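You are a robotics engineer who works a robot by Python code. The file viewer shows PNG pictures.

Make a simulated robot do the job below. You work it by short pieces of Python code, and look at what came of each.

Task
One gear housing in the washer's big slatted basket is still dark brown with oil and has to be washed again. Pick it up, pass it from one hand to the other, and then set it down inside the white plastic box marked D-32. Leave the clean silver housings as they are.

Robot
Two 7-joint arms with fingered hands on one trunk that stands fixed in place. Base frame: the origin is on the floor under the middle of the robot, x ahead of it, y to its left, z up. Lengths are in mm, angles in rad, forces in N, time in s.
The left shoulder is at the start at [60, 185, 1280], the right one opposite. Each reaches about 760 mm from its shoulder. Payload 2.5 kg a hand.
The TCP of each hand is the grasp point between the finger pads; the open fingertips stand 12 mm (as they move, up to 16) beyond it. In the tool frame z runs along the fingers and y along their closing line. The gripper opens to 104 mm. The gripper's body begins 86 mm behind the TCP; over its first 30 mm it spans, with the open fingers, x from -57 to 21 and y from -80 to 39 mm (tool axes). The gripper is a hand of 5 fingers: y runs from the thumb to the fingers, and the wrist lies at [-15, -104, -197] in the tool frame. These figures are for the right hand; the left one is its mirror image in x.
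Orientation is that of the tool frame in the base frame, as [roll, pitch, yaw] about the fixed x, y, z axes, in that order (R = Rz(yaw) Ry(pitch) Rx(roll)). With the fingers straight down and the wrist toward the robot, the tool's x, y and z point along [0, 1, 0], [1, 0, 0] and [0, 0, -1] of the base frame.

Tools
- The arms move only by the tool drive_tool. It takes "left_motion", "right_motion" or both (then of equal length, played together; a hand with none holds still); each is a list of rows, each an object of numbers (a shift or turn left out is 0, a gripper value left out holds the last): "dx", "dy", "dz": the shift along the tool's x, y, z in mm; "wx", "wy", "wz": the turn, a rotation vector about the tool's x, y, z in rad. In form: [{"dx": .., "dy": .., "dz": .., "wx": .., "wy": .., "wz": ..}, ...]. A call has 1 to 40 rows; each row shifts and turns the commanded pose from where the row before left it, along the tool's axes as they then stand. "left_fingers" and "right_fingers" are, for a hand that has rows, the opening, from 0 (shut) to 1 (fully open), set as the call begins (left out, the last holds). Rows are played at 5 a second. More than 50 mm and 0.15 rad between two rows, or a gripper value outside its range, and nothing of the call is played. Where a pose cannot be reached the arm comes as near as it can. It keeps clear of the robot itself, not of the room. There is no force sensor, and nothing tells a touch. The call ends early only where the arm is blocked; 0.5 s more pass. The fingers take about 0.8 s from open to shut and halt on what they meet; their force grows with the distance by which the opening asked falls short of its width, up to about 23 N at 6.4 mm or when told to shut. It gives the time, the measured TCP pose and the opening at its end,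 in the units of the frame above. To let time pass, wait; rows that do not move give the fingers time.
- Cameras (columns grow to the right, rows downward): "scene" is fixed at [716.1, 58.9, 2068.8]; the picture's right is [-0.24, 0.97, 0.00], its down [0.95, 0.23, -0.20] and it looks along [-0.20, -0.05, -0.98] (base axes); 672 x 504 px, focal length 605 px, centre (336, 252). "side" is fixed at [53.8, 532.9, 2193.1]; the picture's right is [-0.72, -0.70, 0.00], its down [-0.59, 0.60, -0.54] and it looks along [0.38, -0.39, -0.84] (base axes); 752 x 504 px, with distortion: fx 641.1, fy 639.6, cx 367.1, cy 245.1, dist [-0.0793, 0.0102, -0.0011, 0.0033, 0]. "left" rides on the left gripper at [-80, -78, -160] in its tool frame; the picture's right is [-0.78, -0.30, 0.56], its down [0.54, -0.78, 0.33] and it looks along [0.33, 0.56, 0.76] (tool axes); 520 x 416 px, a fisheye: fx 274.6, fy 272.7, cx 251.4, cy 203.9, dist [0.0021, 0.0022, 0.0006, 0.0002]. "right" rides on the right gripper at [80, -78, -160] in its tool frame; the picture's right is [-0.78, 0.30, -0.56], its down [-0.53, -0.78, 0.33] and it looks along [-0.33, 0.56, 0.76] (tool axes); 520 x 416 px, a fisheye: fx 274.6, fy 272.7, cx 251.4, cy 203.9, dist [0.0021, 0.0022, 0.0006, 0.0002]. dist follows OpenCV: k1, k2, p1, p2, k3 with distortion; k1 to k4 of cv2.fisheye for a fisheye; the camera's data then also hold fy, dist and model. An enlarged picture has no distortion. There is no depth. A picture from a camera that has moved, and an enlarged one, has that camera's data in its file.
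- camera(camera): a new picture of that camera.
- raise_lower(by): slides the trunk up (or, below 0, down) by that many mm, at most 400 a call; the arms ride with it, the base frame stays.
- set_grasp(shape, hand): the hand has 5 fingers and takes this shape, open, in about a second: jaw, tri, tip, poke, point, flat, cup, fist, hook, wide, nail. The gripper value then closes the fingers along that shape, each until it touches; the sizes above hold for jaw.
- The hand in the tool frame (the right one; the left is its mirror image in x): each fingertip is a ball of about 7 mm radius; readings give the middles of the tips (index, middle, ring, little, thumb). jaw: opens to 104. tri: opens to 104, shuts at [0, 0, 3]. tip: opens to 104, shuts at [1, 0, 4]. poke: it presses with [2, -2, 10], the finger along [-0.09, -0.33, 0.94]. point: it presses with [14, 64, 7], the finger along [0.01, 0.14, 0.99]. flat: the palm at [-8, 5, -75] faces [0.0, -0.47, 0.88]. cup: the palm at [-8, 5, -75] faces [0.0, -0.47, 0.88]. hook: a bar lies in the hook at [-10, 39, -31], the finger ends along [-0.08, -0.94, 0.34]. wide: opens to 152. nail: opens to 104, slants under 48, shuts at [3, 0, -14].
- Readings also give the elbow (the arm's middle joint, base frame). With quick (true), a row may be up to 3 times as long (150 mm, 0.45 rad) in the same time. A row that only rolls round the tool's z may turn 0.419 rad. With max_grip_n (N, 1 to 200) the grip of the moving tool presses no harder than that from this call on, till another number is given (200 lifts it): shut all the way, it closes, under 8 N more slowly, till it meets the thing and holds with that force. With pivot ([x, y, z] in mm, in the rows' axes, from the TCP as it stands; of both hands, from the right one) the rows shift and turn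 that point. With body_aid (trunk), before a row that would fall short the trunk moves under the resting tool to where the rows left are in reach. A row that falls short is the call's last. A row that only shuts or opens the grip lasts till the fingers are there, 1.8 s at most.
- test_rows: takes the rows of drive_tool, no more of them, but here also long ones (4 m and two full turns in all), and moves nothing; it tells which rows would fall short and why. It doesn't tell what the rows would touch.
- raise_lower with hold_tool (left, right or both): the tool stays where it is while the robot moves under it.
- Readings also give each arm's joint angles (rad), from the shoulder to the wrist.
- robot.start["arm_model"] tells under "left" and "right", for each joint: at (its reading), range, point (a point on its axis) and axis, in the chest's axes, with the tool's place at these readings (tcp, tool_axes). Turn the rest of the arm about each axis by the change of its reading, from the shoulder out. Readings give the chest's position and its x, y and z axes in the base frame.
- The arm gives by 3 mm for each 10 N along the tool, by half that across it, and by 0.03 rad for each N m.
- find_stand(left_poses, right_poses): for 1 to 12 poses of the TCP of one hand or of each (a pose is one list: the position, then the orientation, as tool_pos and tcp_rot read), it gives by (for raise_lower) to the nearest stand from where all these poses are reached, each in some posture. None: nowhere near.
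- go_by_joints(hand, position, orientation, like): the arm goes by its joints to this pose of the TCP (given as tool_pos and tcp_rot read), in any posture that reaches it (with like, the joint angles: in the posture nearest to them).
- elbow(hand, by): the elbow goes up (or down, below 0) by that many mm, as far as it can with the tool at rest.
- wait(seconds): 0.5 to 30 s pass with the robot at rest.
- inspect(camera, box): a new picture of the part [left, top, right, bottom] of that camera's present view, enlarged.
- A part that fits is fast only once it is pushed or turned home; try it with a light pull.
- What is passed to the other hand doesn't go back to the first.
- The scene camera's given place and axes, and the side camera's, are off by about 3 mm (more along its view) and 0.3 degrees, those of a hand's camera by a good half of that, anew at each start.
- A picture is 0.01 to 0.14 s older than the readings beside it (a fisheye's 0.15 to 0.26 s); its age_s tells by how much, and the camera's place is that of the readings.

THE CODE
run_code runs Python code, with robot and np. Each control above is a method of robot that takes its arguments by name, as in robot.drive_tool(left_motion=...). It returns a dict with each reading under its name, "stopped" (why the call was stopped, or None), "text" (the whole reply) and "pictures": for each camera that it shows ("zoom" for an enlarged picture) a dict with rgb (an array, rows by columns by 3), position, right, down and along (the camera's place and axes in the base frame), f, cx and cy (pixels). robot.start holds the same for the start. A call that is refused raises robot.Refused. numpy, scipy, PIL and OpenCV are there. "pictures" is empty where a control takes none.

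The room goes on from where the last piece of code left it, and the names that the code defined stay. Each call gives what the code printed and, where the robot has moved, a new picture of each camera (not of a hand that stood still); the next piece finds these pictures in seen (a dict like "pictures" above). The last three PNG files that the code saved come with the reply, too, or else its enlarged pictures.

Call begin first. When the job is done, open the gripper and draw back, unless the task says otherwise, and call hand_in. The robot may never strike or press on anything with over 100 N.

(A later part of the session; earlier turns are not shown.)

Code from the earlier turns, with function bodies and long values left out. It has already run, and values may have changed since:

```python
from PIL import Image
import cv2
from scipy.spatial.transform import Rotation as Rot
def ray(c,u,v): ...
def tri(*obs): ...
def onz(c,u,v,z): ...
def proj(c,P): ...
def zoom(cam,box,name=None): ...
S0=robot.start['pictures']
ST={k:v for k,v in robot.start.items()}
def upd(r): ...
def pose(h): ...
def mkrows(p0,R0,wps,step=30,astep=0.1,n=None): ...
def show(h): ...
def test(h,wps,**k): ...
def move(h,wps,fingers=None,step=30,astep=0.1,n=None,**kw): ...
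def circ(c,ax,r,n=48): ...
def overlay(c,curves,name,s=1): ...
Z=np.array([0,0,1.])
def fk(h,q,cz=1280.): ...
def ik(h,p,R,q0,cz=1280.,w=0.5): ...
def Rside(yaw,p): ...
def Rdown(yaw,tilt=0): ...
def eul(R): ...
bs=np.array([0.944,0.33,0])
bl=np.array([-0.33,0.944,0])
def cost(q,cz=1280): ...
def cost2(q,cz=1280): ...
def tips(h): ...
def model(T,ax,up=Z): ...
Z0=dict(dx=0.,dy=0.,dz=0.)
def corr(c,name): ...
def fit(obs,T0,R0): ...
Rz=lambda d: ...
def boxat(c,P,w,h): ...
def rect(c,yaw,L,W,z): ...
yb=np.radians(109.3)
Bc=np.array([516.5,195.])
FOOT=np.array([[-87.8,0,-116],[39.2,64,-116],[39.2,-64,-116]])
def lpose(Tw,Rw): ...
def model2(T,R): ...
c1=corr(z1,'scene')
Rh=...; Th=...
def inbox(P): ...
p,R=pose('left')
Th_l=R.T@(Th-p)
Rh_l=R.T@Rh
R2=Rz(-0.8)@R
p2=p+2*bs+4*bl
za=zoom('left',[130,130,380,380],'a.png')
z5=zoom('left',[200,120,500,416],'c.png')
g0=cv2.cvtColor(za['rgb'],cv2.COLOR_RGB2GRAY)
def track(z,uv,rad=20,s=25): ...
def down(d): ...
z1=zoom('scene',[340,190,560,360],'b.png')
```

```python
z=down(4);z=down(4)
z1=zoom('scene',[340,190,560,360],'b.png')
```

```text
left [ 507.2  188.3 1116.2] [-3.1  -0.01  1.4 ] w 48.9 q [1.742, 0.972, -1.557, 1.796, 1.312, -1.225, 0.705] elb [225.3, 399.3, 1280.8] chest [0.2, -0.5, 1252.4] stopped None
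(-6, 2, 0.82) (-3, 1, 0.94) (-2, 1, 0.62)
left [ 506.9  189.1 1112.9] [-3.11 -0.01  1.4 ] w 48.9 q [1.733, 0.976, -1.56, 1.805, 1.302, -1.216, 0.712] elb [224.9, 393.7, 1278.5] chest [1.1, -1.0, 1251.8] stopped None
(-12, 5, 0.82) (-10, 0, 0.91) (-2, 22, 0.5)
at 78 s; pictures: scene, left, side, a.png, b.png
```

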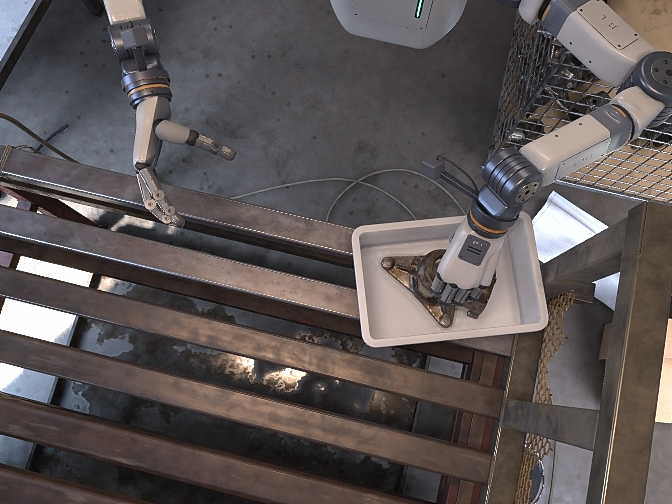

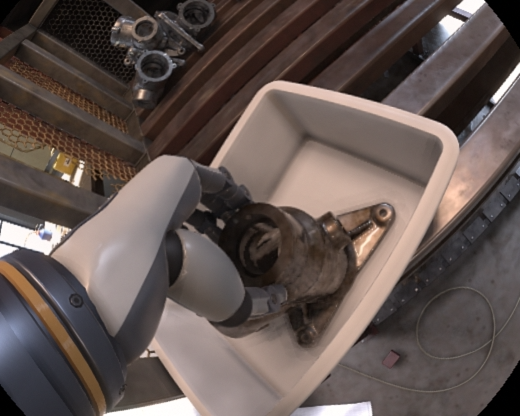

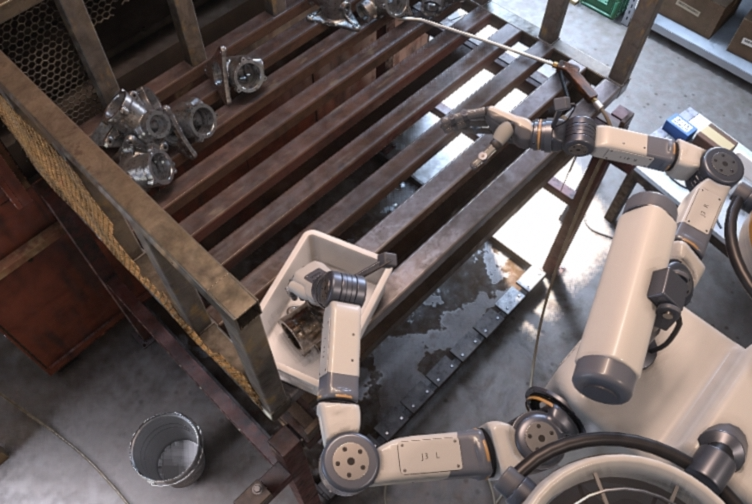

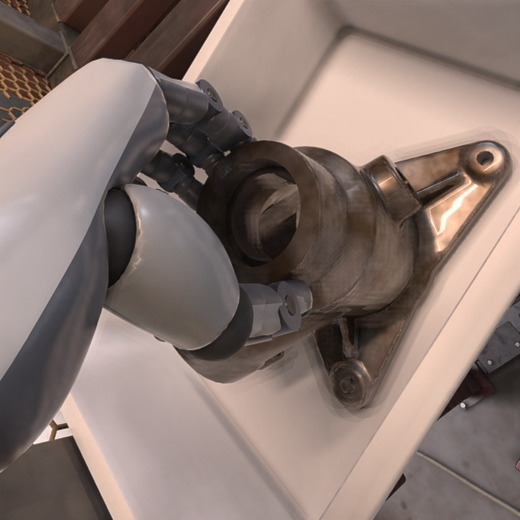

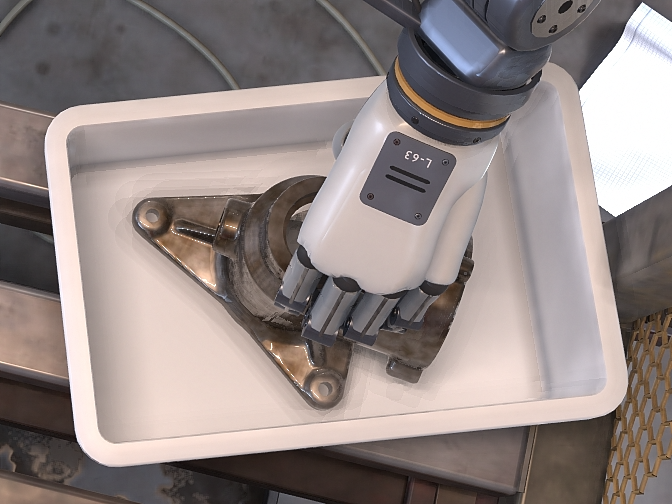

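```python
c1=corr(z1,'scene');p,R=pose('left')
Th,Rh=fit([(c1,'h0',(153,217)),(c1,'h2',(325,389)),(z,'h0',(484,158)),(z,'h1',(347,384)),(z,'top',(256,211))],p+R@Th_l,R@Rh_l)
print(inbox(Th+FOOT@Rh.T))
z=down(3)
z1=zoom('scene',[340,190,560,360],'b.png')
```

```text
T [ 508.61  183.61 1123.42] rpy deg [-0.64 -1.2  84.2 ] res 2.5
[[-46.29 -86.3   -5.38]
 [-50.45  55.85  -3.44]
 [ 65.47   1.58  -2.01]]
left [ 506.9  189.4 1112.7] [-3.11 -0.01  1.4 ] w 48.8 q [1.731, 0.974, -1.56, 1.803, 1.299, -1.216, 0.716] elb [224.9, 393.7, 1278.5] chest [0.5, 0.5, 1253.7] stopped None
(-12, 6, 0.83) (-10, 0, 0.91) (-3, 1, 0.49)
at 81 s; pictures: scene, side, a.png, b.png
```

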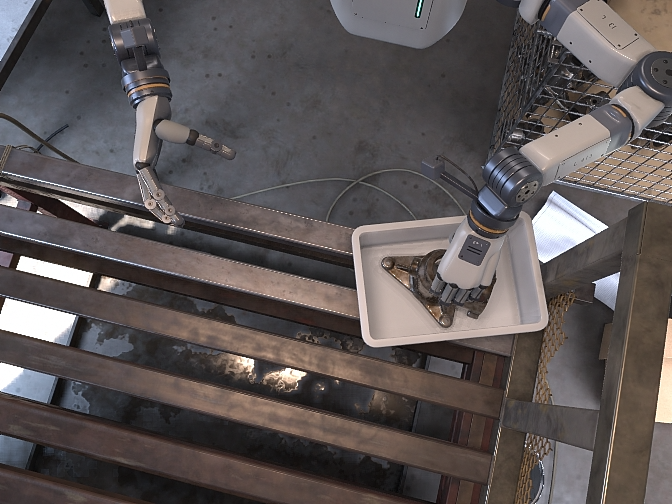

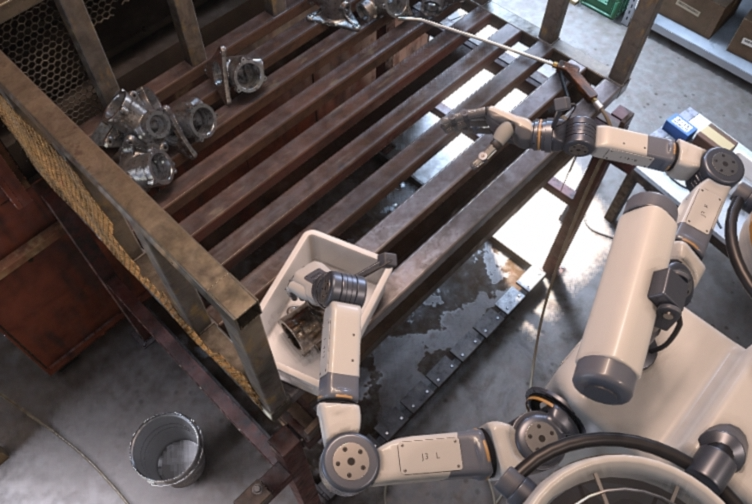

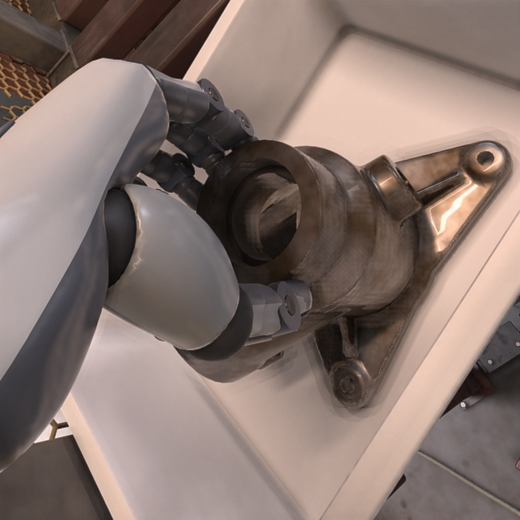

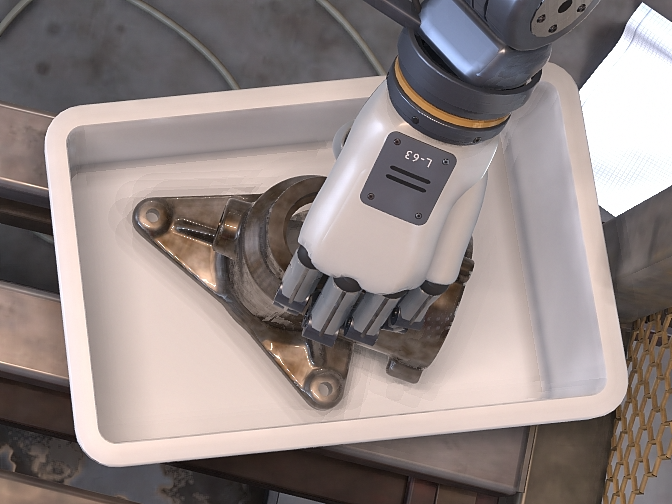

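```python
r=upd(robot.drive_tool(left_motion=[Z0]*3,left_fingers=0.88));show('left');print(ST['left_fingertips'])
p,R=pose('left')
r=move('left',[(p+30*Z,None),(p+140*Z,None)],step=20)
za=zoom('left',[150,130,430,410],'a.png');z1=zoom('scene',[340,190,560,360],'b.png')
```

```text
left [ 506.7  188.7 1106.9] [-3.1  -0.01  1.4 ] w 91.5 q [1.721, 0.97, -1.564, 1.798, 1.295, -1.21, 0.714] elb [229.2, 396.2, 1276.8] chest [0.8, 0.6, 1253.6] stopped None
[[-6.0, 52.2, 4.9], [10.8, 53.5, 4.2], [26.3, 52.9, 0.4], [43.1, 53.2, -17.0], [-0.5, -53.8, 3.4]]
left [ 507.7  187.6 1246.1] [-3.1  -0.01  1.4 ] w 91.5 q [2.009, 0.834, -1.473, 1.541, 1.534, -1.487, 0.557] elb [237.9, 370.2, 1337.5] chest [-0.6, -0.2, 1251.1] stopped None
at 88 s; pictures: scene, left, side, a.png, b.png
```

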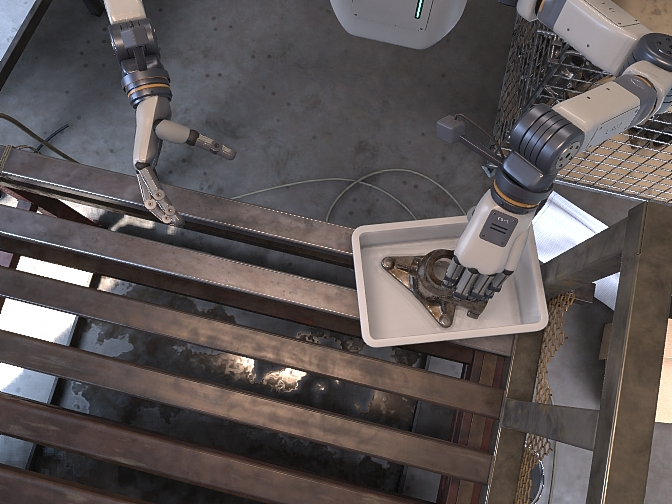

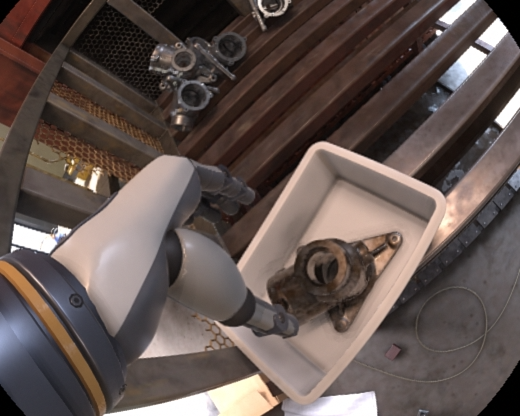

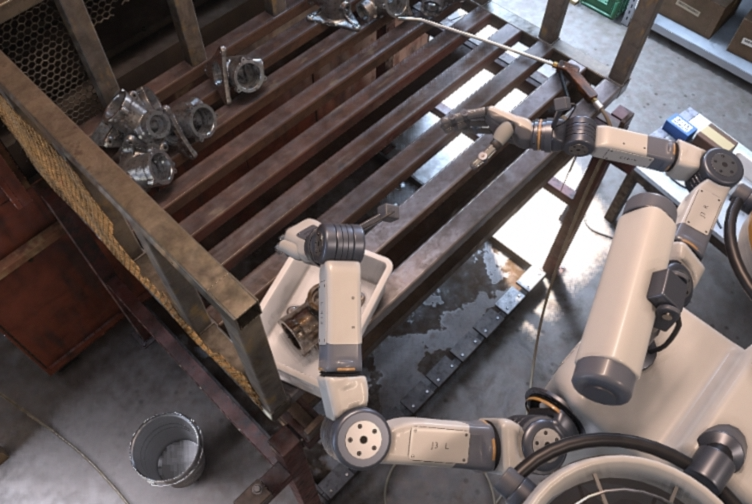

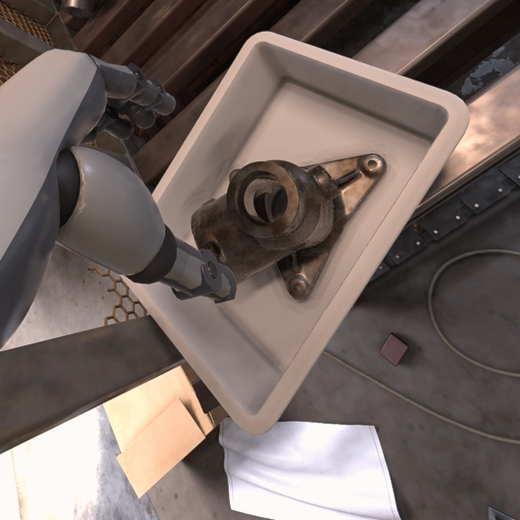

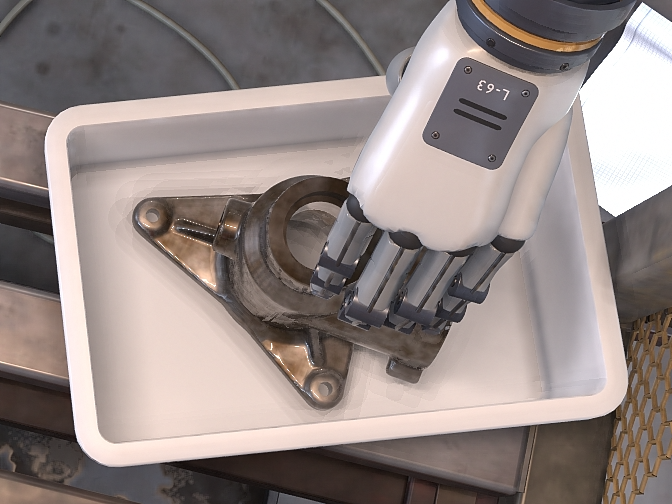

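```python
wps=[((440,180,1290),Rdown(-10)),((350,175,1290),Rdown(-10))]
t=test('left',wps)
if 'every row' in t['text']: r=move('left',wps,fingers=1.0)
r=upd(robot.wait(seconds=2))
sd=robot.camera(camera='side')['pictures']['side'];sc=robot.camera(camera='scene')['pictures']['scene']
d=np.abs(cv2.GaussianBlur(sd['rgb'],(5,5),0).astype(int)-cv2.GaussianBlur(S0['side']['rgb'],(5,5),0).astype(int)).max(2)
Image.fromarray(np.clip(d*4,0,255).astype(np.uint8)).save('a.png')
z1=zoom('scene',[340,190,560,360],'b.png');za=zoom('left',[190,110,400,340],'c.png')
```

```text
every row is in reach
left fingertips at the last pose, as now bent (base frame): [[402.0, 162.0, 1287.0], [405.0, 179.0, 1287.0], [407.0, 194.0, 1290.0], [410.0, 210.0, 1308.0], [297.0, 186.0, 1288.0]]
left [ 349.9  177.6 1289.1] [3.13 0.   1.4 ] w 101.3 q [2.227, 1.079, -1.29, 2.082, 1.777, -1.733, 0.897] elb [170.3, 412.8, 1348.0] chest [1.9, 0.4, 1250.6] stopped None
at 96 s; pictures: scene, left, side, a.png, b.png, c.png
```

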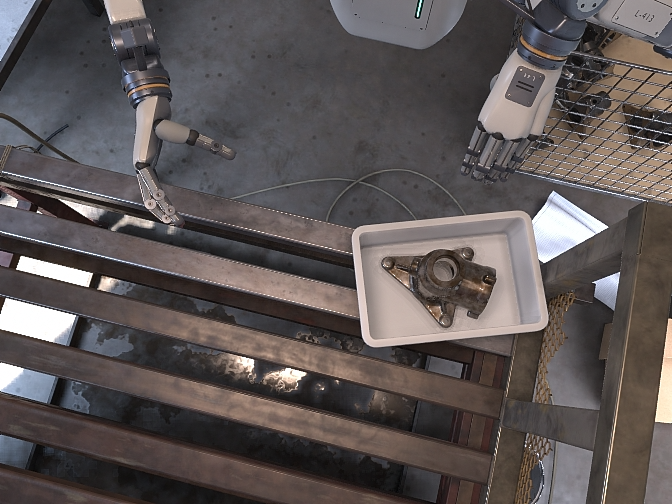

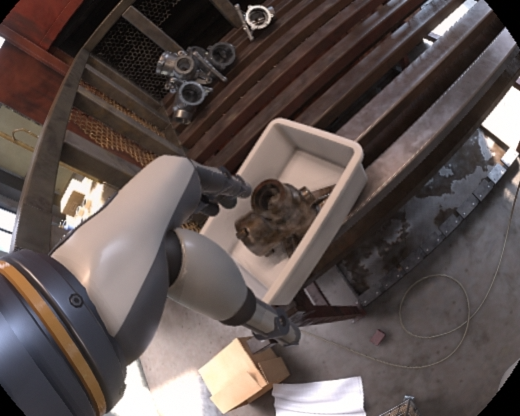

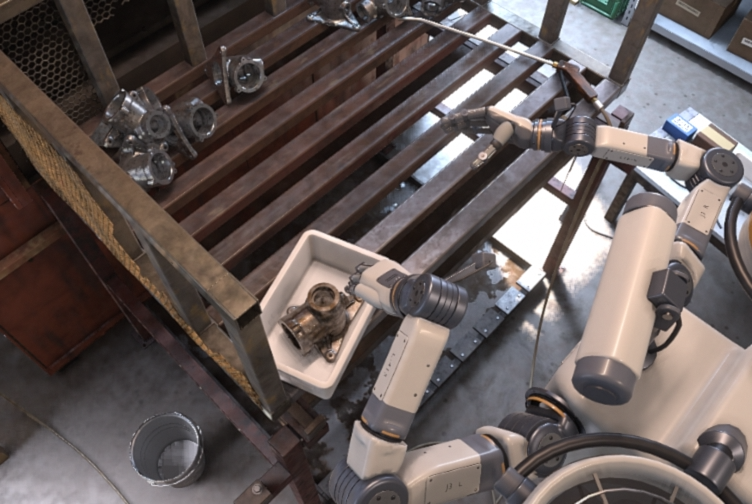

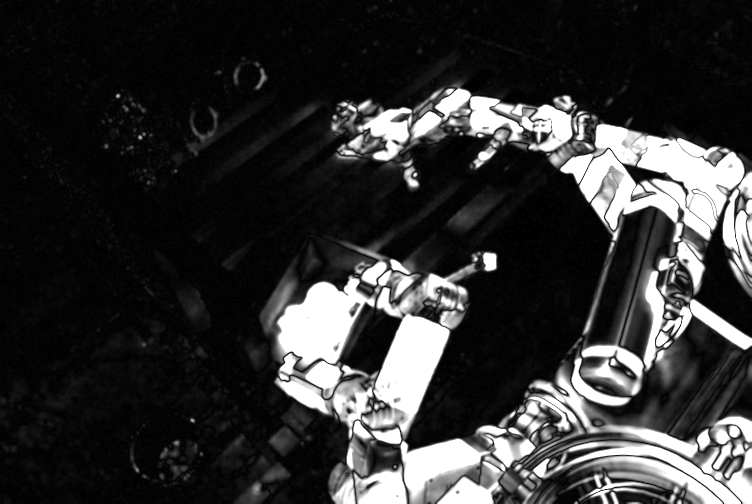

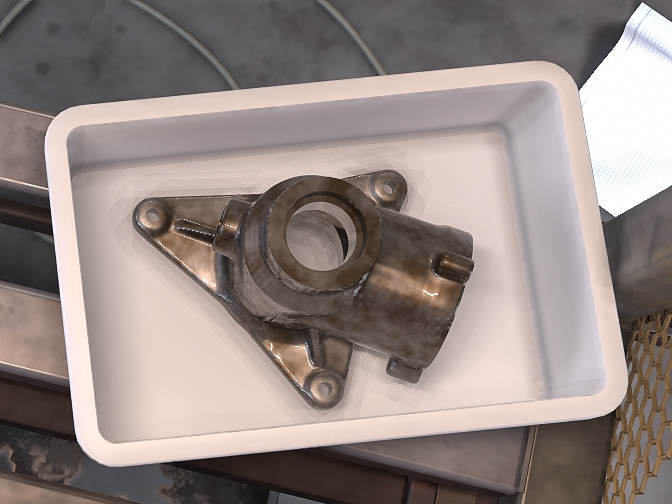

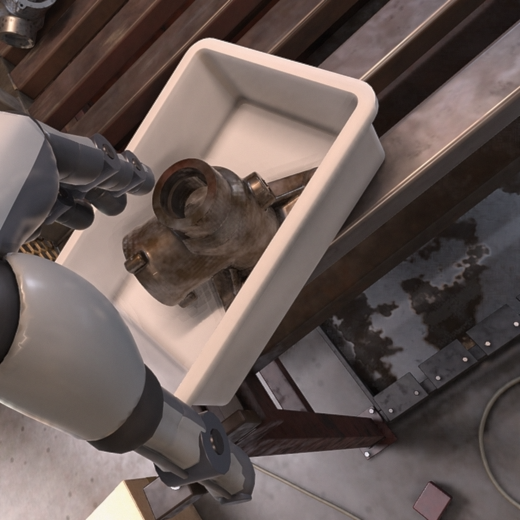

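Request:
hand_in()

```text
Handed in.
```

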